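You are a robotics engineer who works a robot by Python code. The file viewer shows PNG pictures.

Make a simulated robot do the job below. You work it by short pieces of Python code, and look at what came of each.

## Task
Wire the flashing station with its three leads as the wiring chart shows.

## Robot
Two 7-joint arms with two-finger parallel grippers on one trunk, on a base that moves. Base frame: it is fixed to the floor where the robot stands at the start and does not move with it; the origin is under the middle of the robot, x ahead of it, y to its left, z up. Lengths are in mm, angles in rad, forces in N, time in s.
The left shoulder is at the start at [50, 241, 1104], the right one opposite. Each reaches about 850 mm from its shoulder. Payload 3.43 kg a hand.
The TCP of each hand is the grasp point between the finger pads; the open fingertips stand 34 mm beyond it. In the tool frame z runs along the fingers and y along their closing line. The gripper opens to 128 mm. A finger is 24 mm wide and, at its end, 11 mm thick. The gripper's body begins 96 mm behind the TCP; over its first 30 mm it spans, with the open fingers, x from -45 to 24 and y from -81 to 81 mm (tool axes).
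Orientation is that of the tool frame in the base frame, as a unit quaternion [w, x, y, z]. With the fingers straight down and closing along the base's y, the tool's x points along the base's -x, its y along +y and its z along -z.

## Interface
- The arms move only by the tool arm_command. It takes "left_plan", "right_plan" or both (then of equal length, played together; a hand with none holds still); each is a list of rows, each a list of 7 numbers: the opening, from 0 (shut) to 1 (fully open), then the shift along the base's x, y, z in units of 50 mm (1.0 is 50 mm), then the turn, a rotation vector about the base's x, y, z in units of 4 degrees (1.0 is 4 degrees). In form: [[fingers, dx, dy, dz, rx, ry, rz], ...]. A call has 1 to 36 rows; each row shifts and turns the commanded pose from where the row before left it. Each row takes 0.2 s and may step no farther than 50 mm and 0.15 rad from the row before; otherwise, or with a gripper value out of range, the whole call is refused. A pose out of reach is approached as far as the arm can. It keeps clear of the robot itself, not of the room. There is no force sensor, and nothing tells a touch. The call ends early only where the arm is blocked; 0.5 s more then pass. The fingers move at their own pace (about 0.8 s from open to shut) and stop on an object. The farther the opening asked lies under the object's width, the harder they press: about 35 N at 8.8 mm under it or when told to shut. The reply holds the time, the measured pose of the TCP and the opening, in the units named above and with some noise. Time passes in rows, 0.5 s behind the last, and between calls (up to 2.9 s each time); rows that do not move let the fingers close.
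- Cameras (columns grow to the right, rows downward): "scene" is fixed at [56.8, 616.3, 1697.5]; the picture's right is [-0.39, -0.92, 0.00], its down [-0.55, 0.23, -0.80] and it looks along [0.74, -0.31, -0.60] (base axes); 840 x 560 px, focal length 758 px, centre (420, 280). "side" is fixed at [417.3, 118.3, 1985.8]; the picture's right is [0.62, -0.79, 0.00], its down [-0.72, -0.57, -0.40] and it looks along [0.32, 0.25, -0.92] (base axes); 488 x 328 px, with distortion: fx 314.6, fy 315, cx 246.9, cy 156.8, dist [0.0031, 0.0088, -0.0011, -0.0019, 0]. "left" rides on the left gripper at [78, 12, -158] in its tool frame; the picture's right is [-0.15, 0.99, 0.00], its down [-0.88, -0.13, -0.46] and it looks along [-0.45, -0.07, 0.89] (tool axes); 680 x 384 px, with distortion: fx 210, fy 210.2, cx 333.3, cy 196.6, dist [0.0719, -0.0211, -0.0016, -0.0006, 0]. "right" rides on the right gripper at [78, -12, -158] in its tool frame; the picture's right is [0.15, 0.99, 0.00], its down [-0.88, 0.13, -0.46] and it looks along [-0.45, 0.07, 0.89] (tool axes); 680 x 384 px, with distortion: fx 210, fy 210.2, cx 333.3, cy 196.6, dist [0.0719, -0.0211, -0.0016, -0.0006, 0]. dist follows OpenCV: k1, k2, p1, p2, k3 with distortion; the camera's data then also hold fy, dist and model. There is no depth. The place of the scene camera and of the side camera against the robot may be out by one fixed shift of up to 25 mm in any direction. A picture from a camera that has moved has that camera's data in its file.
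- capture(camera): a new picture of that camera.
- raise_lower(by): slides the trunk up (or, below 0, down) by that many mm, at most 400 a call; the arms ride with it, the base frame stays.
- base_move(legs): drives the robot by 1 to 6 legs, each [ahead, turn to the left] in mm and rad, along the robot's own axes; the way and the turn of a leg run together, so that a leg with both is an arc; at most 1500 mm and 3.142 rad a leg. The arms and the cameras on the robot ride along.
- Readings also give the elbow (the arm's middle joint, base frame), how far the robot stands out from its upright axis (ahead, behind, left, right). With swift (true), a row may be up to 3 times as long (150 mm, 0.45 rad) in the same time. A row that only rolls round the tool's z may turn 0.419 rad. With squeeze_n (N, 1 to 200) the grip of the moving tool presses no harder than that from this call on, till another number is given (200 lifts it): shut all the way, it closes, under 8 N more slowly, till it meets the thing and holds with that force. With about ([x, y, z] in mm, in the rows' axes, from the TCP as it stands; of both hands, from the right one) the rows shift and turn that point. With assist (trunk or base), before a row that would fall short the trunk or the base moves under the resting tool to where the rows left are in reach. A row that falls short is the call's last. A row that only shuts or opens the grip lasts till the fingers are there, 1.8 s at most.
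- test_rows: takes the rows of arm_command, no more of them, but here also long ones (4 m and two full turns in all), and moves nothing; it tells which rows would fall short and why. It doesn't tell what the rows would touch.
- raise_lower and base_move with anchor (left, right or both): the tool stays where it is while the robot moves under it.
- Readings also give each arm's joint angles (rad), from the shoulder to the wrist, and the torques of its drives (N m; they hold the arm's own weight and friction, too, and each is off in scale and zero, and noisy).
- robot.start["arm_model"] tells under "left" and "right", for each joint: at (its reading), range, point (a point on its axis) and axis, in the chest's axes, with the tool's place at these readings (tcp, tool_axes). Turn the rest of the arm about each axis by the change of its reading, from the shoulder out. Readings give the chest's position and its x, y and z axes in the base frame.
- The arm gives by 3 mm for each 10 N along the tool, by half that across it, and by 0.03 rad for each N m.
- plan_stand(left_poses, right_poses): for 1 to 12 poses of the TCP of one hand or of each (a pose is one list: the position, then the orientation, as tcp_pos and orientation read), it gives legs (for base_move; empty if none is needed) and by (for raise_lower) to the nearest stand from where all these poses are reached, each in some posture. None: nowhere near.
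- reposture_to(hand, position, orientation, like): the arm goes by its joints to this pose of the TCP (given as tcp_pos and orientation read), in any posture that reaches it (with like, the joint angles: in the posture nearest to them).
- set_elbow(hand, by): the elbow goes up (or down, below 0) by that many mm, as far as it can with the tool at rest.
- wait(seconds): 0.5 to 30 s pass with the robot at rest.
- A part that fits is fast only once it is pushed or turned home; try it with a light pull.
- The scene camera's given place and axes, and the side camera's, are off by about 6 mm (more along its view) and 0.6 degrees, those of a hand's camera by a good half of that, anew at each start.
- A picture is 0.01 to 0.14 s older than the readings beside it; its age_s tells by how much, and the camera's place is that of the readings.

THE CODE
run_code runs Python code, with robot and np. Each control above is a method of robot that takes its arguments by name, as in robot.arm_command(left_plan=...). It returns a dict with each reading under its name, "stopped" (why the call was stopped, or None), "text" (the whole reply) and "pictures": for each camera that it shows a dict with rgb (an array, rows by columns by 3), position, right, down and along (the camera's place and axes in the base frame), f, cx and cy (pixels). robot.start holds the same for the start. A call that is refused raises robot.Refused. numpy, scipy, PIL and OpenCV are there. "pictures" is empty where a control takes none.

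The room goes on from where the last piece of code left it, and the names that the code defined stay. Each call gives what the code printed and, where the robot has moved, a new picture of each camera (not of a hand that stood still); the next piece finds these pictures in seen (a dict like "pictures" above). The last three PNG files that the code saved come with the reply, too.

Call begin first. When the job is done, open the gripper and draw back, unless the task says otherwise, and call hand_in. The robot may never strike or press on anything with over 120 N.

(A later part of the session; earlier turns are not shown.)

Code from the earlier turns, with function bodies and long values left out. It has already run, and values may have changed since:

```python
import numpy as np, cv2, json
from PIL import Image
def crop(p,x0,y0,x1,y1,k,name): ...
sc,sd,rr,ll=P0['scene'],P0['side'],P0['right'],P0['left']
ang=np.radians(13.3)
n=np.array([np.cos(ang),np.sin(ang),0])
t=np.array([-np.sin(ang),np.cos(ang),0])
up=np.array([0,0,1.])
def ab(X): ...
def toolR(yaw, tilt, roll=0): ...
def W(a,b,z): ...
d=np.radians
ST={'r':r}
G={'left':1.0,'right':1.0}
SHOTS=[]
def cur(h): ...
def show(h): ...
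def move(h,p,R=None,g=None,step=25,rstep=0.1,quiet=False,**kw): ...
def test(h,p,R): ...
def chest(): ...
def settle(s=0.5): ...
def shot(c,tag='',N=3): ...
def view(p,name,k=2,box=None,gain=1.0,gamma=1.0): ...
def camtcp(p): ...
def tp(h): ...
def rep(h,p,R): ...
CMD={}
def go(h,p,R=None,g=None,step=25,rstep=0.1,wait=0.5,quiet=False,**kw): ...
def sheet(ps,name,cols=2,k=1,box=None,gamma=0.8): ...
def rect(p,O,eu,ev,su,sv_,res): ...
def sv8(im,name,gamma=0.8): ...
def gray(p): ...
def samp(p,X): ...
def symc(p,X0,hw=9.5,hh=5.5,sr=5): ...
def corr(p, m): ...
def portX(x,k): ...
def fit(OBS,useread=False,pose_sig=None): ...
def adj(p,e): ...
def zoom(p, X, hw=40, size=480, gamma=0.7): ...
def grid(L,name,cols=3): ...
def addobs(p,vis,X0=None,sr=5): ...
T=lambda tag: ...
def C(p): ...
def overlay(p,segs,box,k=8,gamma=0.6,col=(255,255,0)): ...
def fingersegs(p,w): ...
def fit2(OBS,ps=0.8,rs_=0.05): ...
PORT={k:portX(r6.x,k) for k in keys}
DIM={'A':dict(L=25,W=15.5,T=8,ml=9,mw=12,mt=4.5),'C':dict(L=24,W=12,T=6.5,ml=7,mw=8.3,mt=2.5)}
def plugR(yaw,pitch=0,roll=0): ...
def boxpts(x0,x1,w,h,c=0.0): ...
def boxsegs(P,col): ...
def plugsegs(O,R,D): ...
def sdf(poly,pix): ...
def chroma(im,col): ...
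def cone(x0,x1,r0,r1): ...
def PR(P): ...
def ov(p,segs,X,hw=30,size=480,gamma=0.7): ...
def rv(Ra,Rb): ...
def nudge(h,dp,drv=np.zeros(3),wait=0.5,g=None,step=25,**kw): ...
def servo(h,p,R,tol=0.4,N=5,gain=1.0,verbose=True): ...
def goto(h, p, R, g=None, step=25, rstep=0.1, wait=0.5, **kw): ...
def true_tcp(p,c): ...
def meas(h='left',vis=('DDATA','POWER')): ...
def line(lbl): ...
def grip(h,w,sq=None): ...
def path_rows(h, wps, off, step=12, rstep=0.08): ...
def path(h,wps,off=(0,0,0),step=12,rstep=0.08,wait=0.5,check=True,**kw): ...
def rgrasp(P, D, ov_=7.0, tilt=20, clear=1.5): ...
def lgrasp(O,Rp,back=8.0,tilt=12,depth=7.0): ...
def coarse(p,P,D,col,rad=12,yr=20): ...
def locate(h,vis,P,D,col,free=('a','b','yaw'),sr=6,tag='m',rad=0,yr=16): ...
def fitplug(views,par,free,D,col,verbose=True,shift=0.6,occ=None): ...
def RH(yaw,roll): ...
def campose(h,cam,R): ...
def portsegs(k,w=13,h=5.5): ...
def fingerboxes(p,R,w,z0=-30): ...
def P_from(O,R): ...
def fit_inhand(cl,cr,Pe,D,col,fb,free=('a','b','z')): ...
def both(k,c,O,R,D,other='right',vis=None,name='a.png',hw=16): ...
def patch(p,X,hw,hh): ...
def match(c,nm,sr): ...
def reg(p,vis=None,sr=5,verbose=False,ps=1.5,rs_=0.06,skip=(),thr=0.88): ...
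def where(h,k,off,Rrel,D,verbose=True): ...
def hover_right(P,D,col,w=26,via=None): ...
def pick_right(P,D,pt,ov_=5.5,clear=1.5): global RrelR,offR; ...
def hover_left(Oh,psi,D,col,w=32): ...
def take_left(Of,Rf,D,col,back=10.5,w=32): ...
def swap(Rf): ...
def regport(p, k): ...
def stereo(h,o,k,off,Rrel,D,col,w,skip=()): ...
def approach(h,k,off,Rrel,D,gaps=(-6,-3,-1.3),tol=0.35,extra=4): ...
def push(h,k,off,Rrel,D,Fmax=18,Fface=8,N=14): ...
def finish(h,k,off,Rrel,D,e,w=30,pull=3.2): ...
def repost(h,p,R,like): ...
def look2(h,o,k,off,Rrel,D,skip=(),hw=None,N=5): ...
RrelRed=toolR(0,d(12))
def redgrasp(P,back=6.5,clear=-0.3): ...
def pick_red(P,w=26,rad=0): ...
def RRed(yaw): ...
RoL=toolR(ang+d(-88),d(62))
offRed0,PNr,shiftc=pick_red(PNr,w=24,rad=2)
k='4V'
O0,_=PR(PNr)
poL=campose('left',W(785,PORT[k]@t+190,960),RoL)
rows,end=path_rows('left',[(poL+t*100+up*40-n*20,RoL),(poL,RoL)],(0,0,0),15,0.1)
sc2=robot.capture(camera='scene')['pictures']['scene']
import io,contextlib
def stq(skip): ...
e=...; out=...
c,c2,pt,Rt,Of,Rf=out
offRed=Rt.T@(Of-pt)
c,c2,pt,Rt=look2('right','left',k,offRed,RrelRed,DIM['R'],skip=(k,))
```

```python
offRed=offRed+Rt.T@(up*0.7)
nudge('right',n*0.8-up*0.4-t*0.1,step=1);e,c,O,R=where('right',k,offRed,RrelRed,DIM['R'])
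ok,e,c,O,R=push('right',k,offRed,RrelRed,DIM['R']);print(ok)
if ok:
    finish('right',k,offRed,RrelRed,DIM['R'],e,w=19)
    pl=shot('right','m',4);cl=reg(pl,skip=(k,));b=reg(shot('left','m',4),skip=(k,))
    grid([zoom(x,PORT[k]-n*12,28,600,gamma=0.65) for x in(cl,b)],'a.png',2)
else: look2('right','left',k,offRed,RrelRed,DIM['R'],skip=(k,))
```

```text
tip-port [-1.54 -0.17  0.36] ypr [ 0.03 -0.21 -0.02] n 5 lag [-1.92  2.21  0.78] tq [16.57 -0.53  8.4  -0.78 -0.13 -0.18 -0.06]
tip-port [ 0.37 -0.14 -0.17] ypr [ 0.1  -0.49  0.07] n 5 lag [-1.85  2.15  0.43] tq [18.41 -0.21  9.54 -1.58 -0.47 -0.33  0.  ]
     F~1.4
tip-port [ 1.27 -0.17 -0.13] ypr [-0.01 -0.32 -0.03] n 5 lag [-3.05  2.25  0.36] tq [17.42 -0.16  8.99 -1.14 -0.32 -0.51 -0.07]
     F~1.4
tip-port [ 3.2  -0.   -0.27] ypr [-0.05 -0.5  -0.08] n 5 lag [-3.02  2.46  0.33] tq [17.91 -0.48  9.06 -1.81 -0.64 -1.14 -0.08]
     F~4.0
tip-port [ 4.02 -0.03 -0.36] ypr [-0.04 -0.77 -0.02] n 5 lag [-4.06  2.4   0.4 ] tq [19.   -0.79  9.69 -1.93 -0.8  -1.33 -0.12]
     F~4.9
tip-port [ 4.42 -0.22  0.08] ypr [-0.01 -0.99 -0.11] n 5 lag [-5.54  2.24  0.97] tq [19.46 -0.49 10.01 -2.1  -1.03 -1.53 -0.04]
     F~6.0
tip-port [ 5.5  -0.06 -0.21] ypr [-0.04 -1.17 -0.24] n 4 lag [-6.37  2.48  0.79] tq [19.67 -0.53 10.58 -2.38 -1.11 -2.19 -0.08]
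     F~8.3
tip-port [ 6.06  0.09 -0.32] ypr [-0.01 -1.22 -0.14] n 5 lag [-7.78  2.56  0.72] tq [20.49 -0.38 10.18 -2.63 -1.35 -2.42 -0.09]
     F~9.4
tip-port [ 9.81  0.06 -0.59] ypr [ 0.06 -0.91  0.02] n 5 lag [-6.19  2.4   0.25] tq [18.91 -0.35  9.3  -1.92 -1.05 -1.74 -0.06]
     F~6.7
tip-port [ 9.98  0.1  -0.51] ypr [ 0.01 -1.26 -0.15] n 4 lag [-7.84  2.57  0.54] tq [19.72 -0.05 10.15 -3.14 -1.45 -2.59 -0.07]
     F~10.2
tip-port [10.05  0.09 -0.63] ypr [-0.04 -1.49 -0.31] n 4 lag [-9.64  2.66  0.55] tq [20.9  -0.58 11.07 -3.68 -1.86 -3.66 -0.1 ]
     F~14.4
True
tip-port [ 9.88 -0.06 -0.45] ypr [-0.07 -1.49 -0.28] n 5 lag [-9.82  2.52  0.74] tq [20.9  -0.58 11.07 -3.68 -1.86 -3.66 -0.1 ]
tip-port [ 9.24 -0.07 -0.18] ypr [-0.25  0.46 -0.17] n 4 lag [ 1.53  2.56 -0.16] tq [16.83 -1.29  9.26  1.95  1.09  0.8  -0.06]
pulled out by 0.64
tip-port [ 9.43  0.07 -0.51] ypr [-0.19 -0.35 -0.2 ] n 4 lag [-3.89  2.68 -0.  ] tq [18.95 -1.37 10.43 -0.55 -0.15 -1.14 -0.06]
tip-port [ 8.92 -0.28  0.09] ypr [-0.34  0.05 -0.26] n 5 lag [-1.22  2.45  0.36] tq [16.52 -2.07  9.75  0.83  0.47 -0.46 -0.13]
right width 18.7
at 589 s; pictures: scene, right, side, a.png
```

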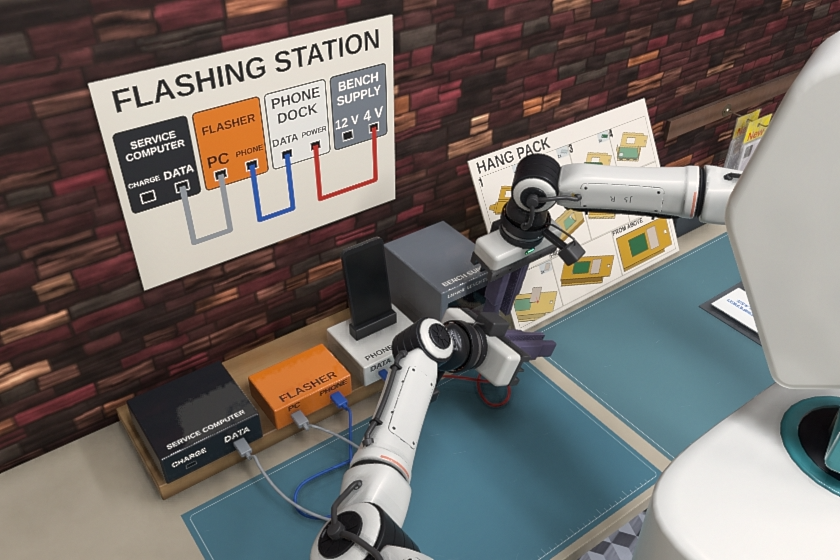

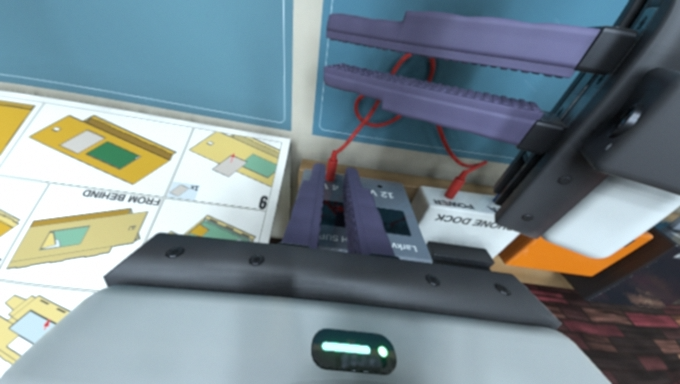

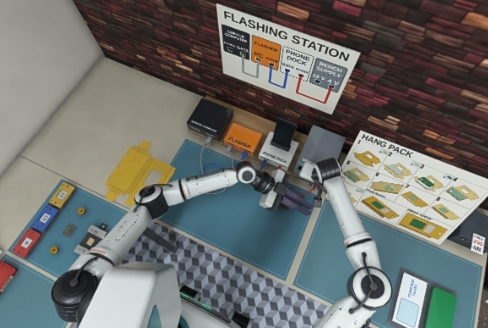

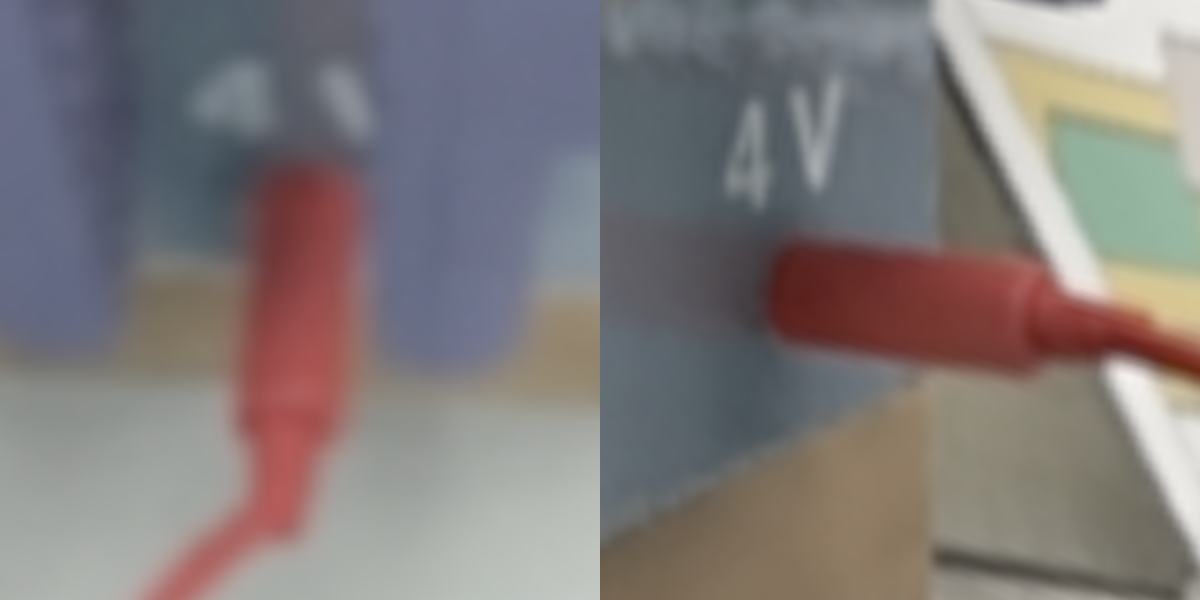

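```python
def plug_a(c,kk,D,col):
    o=ab(PORT[kk]);P=dict(a=o[0]-0.5,b=o[1],z=o[2],yaw=0,pitch=0,roll=0)
    P,_=fitplug([c],P,['a','z'],D,col,shift=0.01,verbose=False);return round(P['a']-o[0],2),round(P['z']-o[2],2)
print('before',plug_a(b,'4V',DIM['R'],'red'))
nudge('right',-up*22+n*1,step=8)
e,c,O,R=where('right',k,offRed,RrelRed,DIM['R'])
nudge('right',n*(9.3-e[0])-t*e[1]-up*(e[2]+2.5),step=4)
e,c,O,R=where('right',k,offRed,RrelRed,DIM['R'])
if abs(e[1])>0.7: nudge('right',-t*e[1]*0.8);e,c,O,R=where('right',k,offRed,RrelRed,DIM['R'])
grip('right',0,15);grip('right',0,200)
tq0=np.array(ST['r']['right_joint torques']);tot=0
for i in range(5):
    nudge('right',n*2.2,step=1.1);tot+=2.2;e,c,O,R=where('right',k,offRed,RrelRed,DIM['R'])
    F=np.hypot(*(np.array(ST['r']['right_joint torques'])-tq0)[4:6])/0.27;print('   F~%.1f'%F)
    if F>14: break
nudge('right',-n*(tot-2.0),step=2);e,c,O,R=where('right',k,offRed,RrelRed,DIM['R'])
grip('right',20);nudge('right',up*35-n*5,step=8)
b=reg(shot('left','m',4),skip=(k,));print('after',plug_a(b,'4V',DIM['R'],'red'))
grid([zoom(b,PORT[k]-n*12,28,600,gamma=0.65)],'a.png',1)
```

```text
before (np.float64(-0.31), np.float64(-0.36))
tip-port [ 5.28  1.33 14.65] ypr [ 0.28  0.05 -0.2 ] n 4 lag [-0.85  3.66  1.92] tq [17.07 -0.13  8.17 -0.53 -0.17 -0.17 -0.09]
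tip-port [ 6.9  -0.75 -2.56] ypr [ 0.24  0.03 -0.25] n 5 lag [-3.25  2.96  1.87] tq [17.05  0.12  8.22 -0.72 -0.11 -0.18 -0.05]
tip-port [ 7.68 -0.08 -3.55] ypr [ 0.34  0.07 -0.2 ] n 4 lag [-2.49  2.94  0.86] tq [16.8  -0.05  8.15 -0.49 -0.15 -0.14 -0.1 ]
right width 9.7
right width 9.6
tip-port [ 7.34 -0.16 -3.69] ypr [ 0.29 -0.35 -0.25] n 5 lag [-4.81  2.92  0.98] tq [18.25 -0.4   9.   -1.62 -0.68 -0.94  0.  ]
   F~3.4
tip-port [ 7.4  -0.17 -3.74] ypr [ 0.21 -0.73 -0.37] n 5 lag [-6.74  3.02  1.15] tq [19.4  -0.86 10.16 -2.09 -0.97 -1.78 -0.11]
   F~6.7
tip-port [ 7.98 -0.06 -3.67] ypr [ 0.16 -0.83 -0.46] n 5 lag [-8.3   3.21  1.28] tq [19.91 -0.62 10.35 -3.   -1.3  -2.29 -0.1 ]
   F~8.9
tip-port [ 8.17  0.01 -3.85] ypr [ 0.14 -1.03 -0.24] n 5 lag [-10.22   3.17   1.22] tq [20.06 -0.06 10.42 -3.58 -1.74 -3.15 -0.05]
   F~12.5
tip-port [ 7.95 -0.21 -3.66] ypr [ 0.06 -1.57 -0.38] n 5 lag [-12.34   3.08   1.73] tq [21.43 -1.62 11.5  -4.08 -2.16 -4.44 -0.17]
   F~17.5
tip-port [ 8.19 -0.1  -3.8 ] ypr [ 0.1  -0.27 -0.15] n 5 lag [-3.8   3.04  0.81] tq [17.39 -1.23  9.26 -1.17 -0.3  -0.98 -0.1 ]
right width 19.4
after (np.float64(0.41), np.float64(-0.35))
at 608 s; pictures: scene, right, side, a.png
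```

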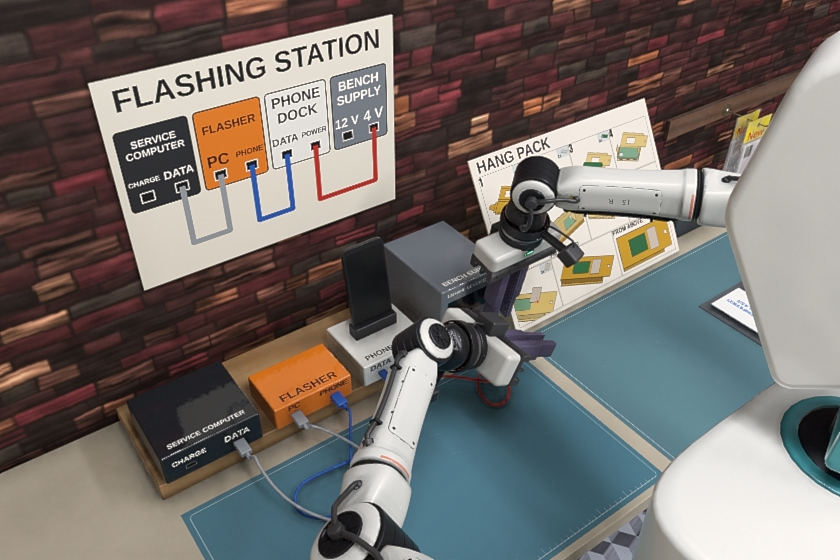

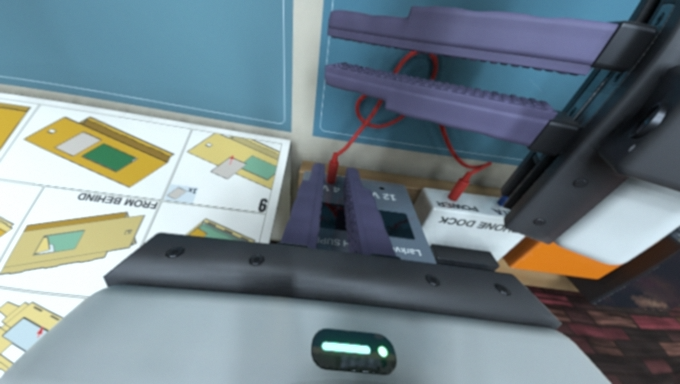

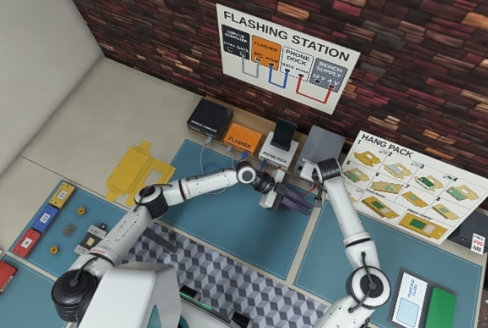

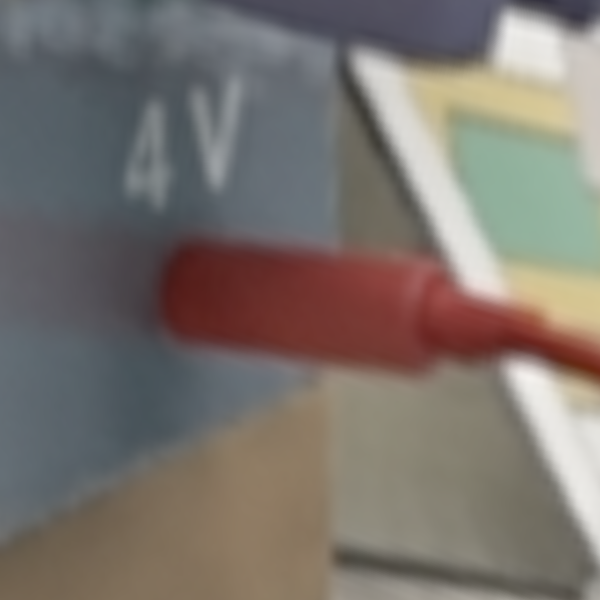

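```python
pl_,Rl_=CMD['left'];path('left',[(pl_+t*110+up*70-n*30,RoL)],step=20)
pr,Rr_=CMD['right']
path('right',[(pr-n*60+up*40,Rr_),(W(680,-200,1080),toolR(ang+d(-20),d(15)))],step=20,rstep=0.1)
G['left']=1.0
fin=[]
for (a_,b_,z_,yaw,tilt) in [(790,130,1030,-40,35),(850,50,1000,0,15),(850,185,985,0,12),(850,325,985,0,12)]:
    path('left',[(W(a_,b_,z_),toolR(ang+d(yaw),d(tilt)))],step=20,rstep=0.1)
    fin.append(reg(shot('left','fin',5)))
KK=[('CDATA','A','grey'),('PC','A','grey'),('PHONE','A','blue'),('DDATA','C','blue'),('POWER','R','red'),('4V','R','red')]
ims=[]
for kk,ty,col in KK:
    v=fin[{'CDATA':3,'PC':3,'PHONE':2,'DDATA':2,'POWER':1,'4V':1}[kk]]
    o=ab(PORT[kk]);P=dict(a=o[0]-0.2,b=o[1],z=o[2],yaw=0,pitch=0,roll=0)
    ims.append(ov(v,plugsegs(*PR(P),DIM[ty])[:12],PORT[kk]-n*12,26,480))
grid(ims,'a.png',3);print([v['nob'] for v in fin])
sheet(fin,'b.png')
```

```text
left read err [ 0.44  1.89 -0.19] [0.07 0.12 0.18] w 12.7 q [ 1.12  0.49 -1.13  1.52  1.89 -0.91 -0.83]
right read err [-2.29  4.55  2.7 ] [-0.01  0.27 -0.13] w 19.4 q [ 1.98  1.15 -1.69  2.05 -1.55  1.64 -1.9 ]
left read err [ 1.54  3.49 -0.7 ] [ 0.15 -0.19  0.33] w 128.1 q [ 1.49  0.51 -1.41  1.74  1.2  -1.18  0.57]
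left read err [ 0.15  3.66 -1.9 ] [ 0.2  -0.14  0.28] w 128.1 q [ 1.56 -0.22 -1.43  0.68  1.25 -1.49  0.9 ]
left read err [-1.07  2.64 -1.2 ] [ 0.22 -0.11  0.11] w 128.1 q [ 1.51  0.21 -1.42  1.11  1.29 -1.54  0.88]
left read err [-1.23  4.07 -0.2 ] [ 0.22 -0.11  0.11] w 128.1 q [ 1.5   0.56 -1.41  1.28  1.34 -1.51  0.7 ]
[9, 6, 10, 10]
at 624 s; pictures: scene, right, left, side, a.png, b.png
```

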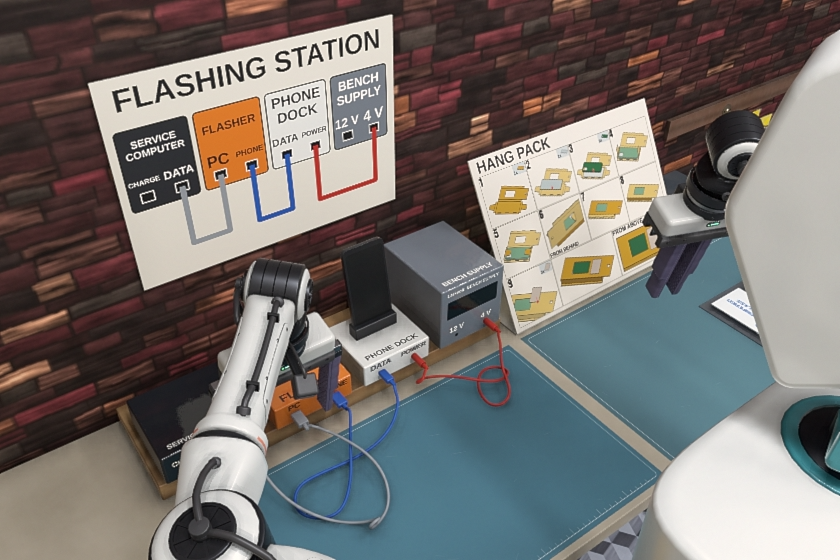

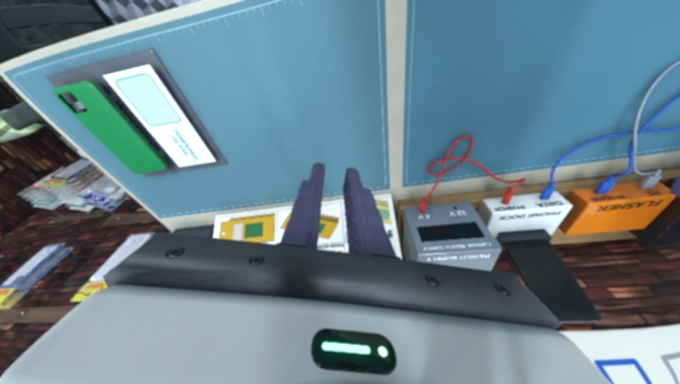

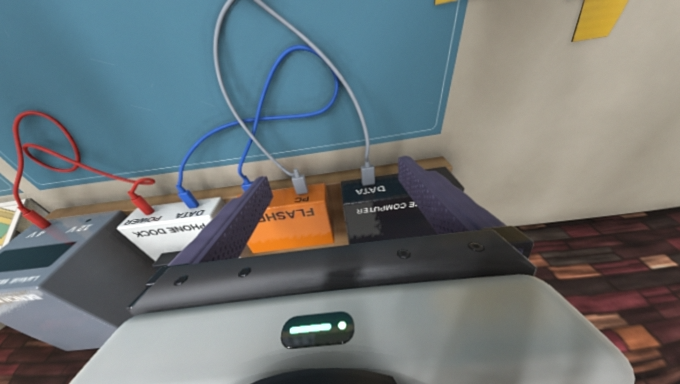

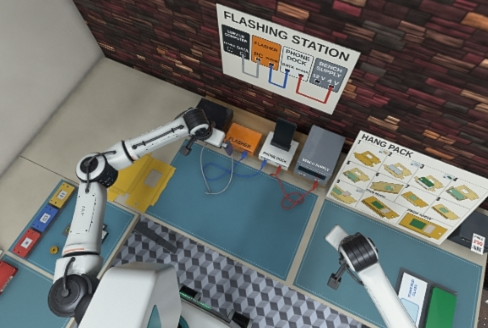

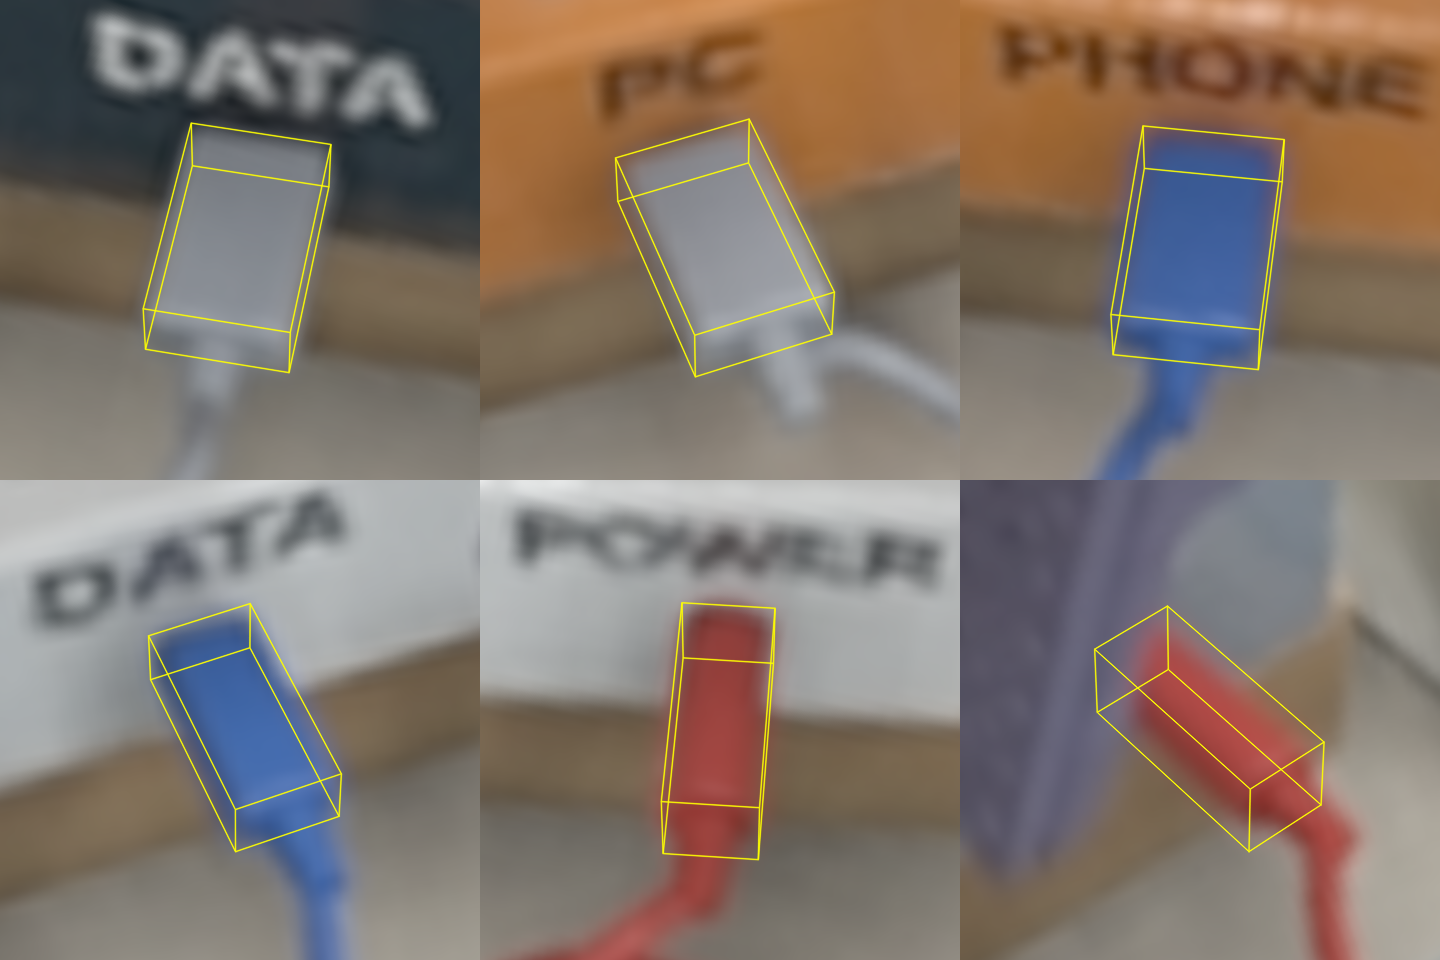

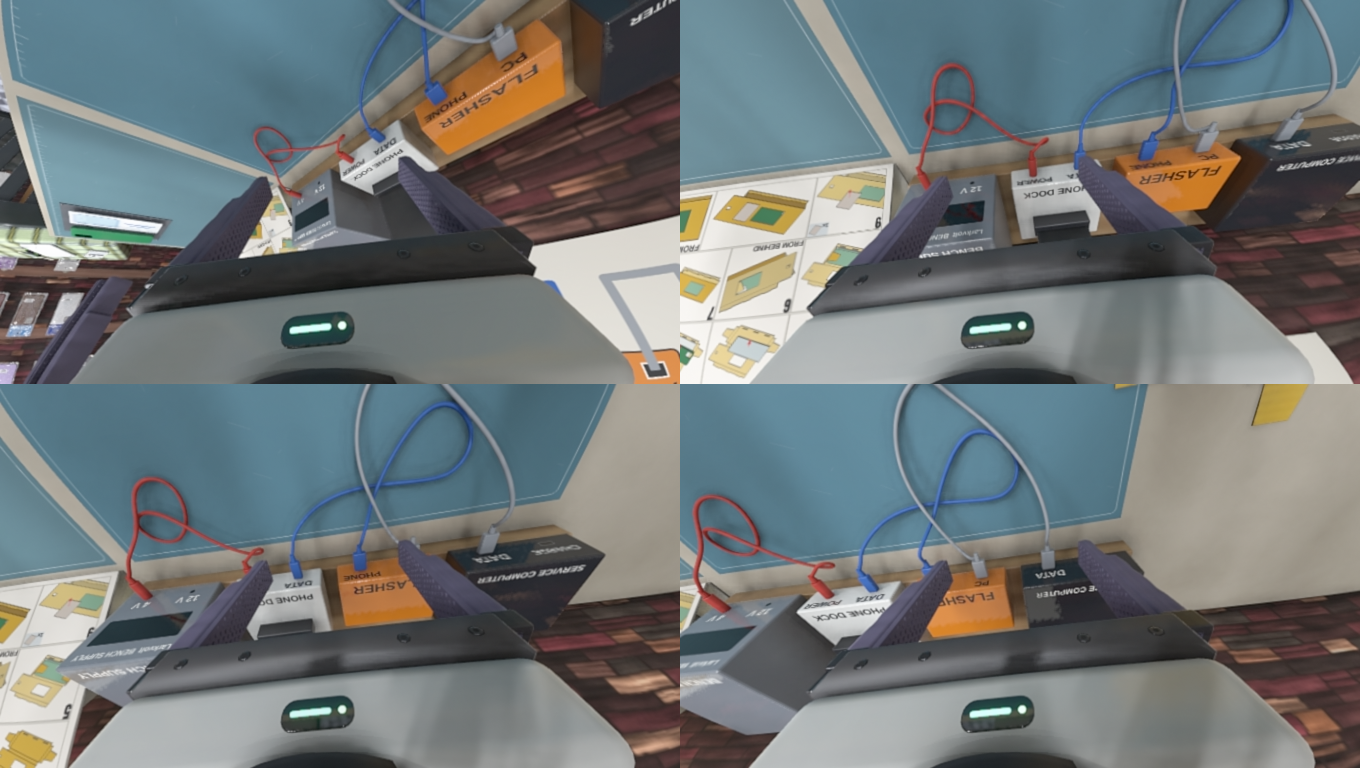

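```python
path('left',[(W(760,340,1060),toolR(ang,d(15))),(W(600,480,1150),toolR(ang,d(15)))],step=20,rstep=0.1)
G['right']=1.0
path('right',[(W(600,-260,1150),toolR(ang+d(-15),d(15)))],step=20,rstep=0.1)
settle(5);print(ST['r']['left_gripper_width'],ST['r']['right_gripper_width'])
sc3=robot.capture(camera='scene')['pictures']['scene'];sd3=robot.capture(camera='side')['pictures']['side']
crop(sc3,110,210,560,550,3,'a.png')
df=lambda a,b:np.clip(np.abs(a['rgb'].astype(int)-b['rgb'].astype(int)).sum(2)*2,0,255).astype(np.uint8)
Image.fromarray(np.hstack([df(sc3,sc),cv2.resize(df(sd3,sd),(833,560))])).save('b.png')
```

```text
left read err [0.75 3.98 0.7 ] [ 0.09 -0.03  0.14] w 128.1 q [ 1.76  1.41 -1.12  2.13  1.76 -1.89  0.74]
right read err [-4.45  4.75  0.6 ] [ 0.14 -0.06 -0.25] w 127.7 q [ 2.17  1.42 -1.55  2.16 -1.37  1.89 -2.12]
128.1 127.7
at 636 s; pictures: scene, right, left, side, a.png, b.png
```

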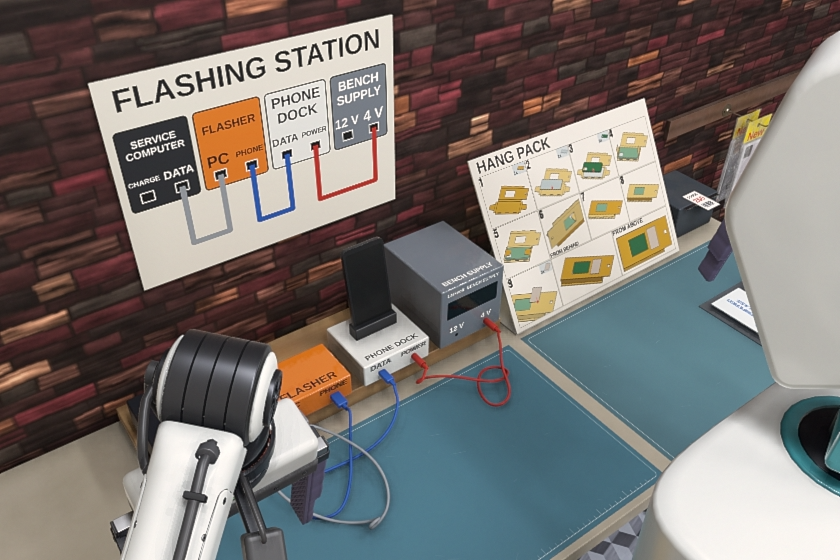

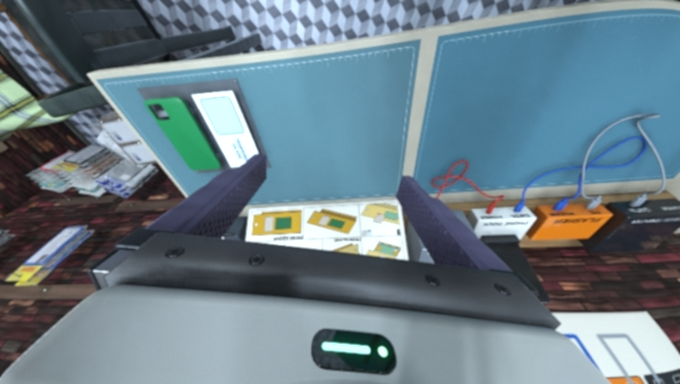

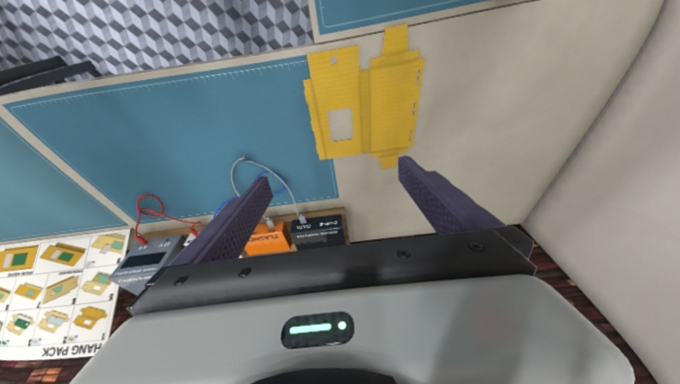

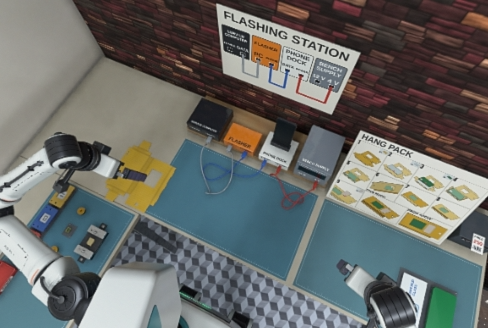

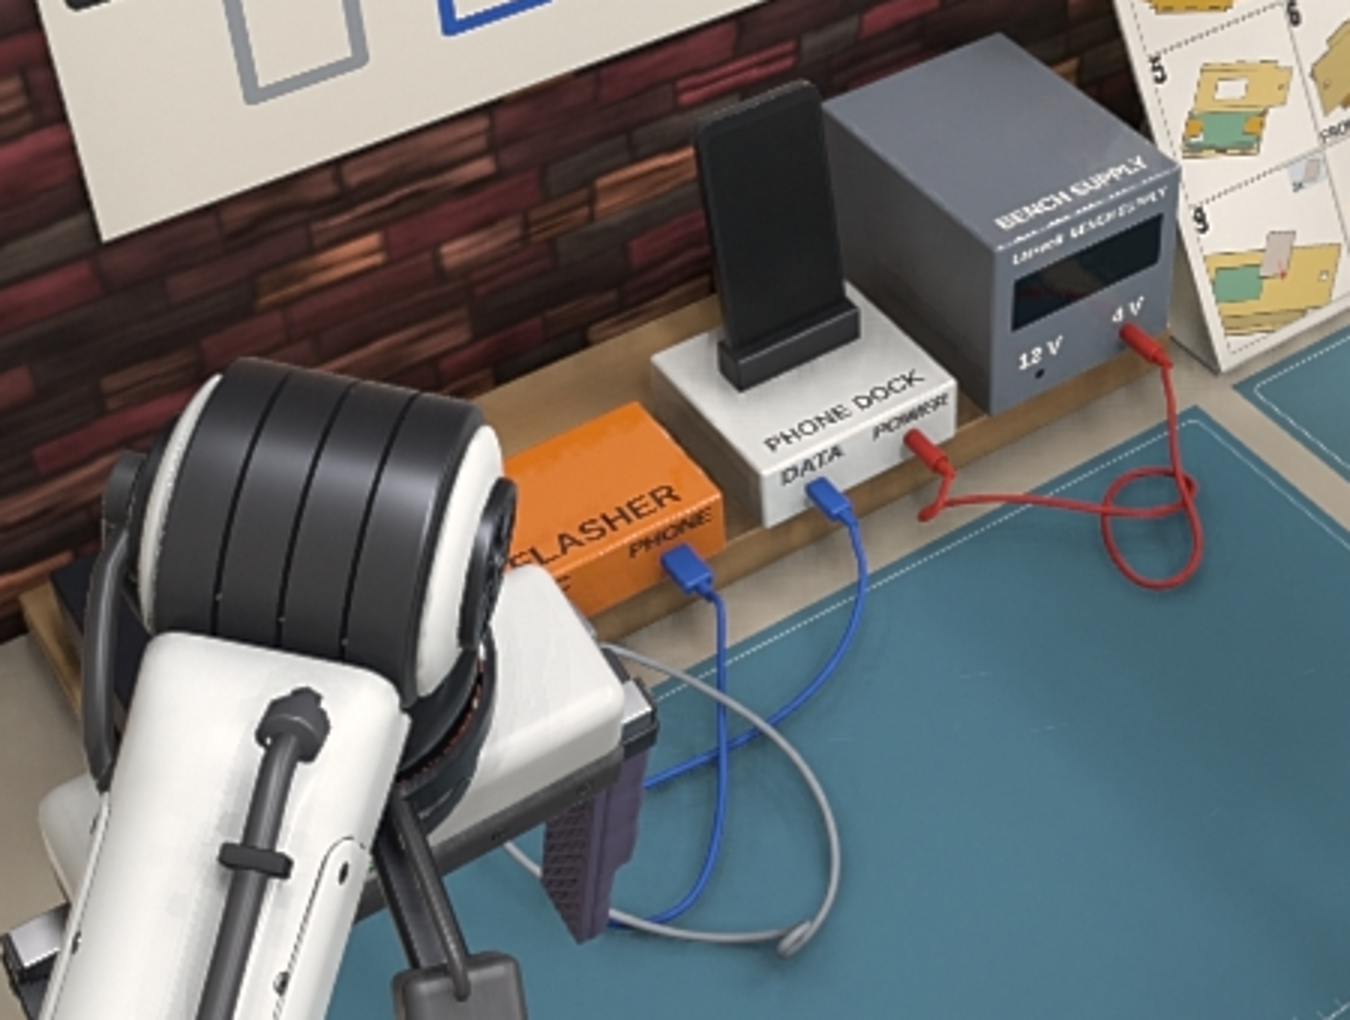

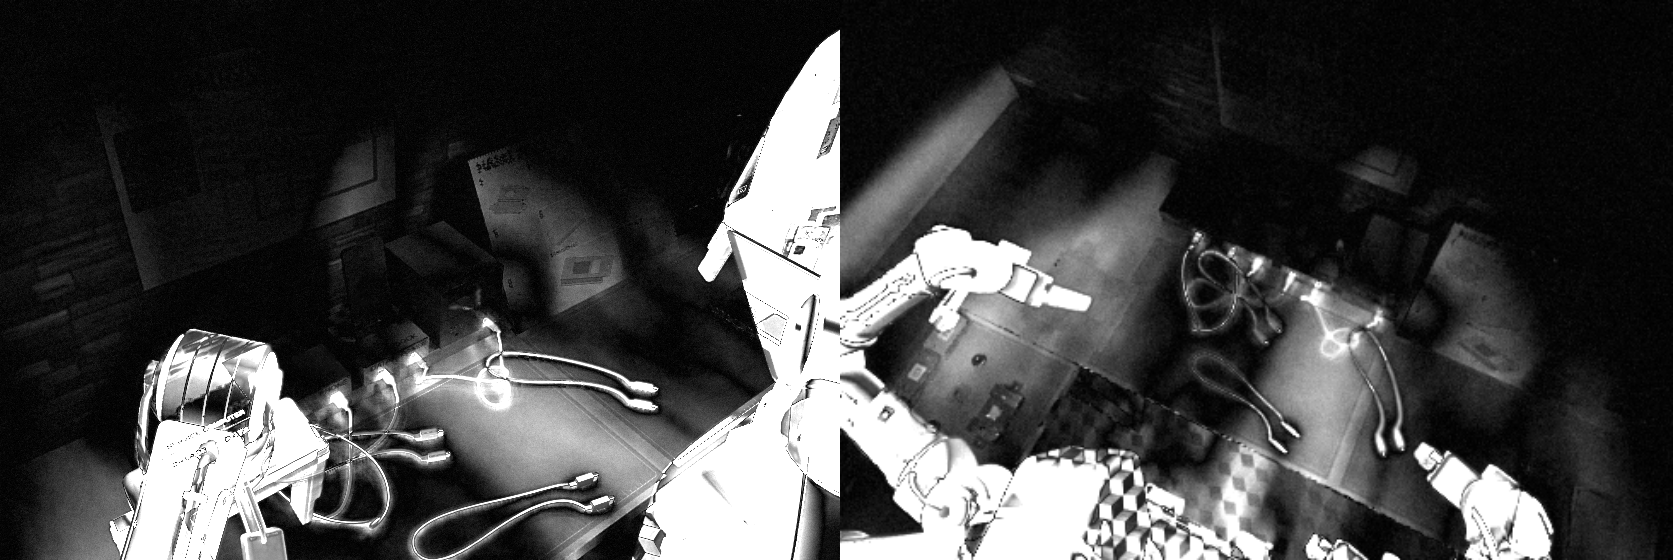

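Request:
hand_in()

```text
Handed in.
```

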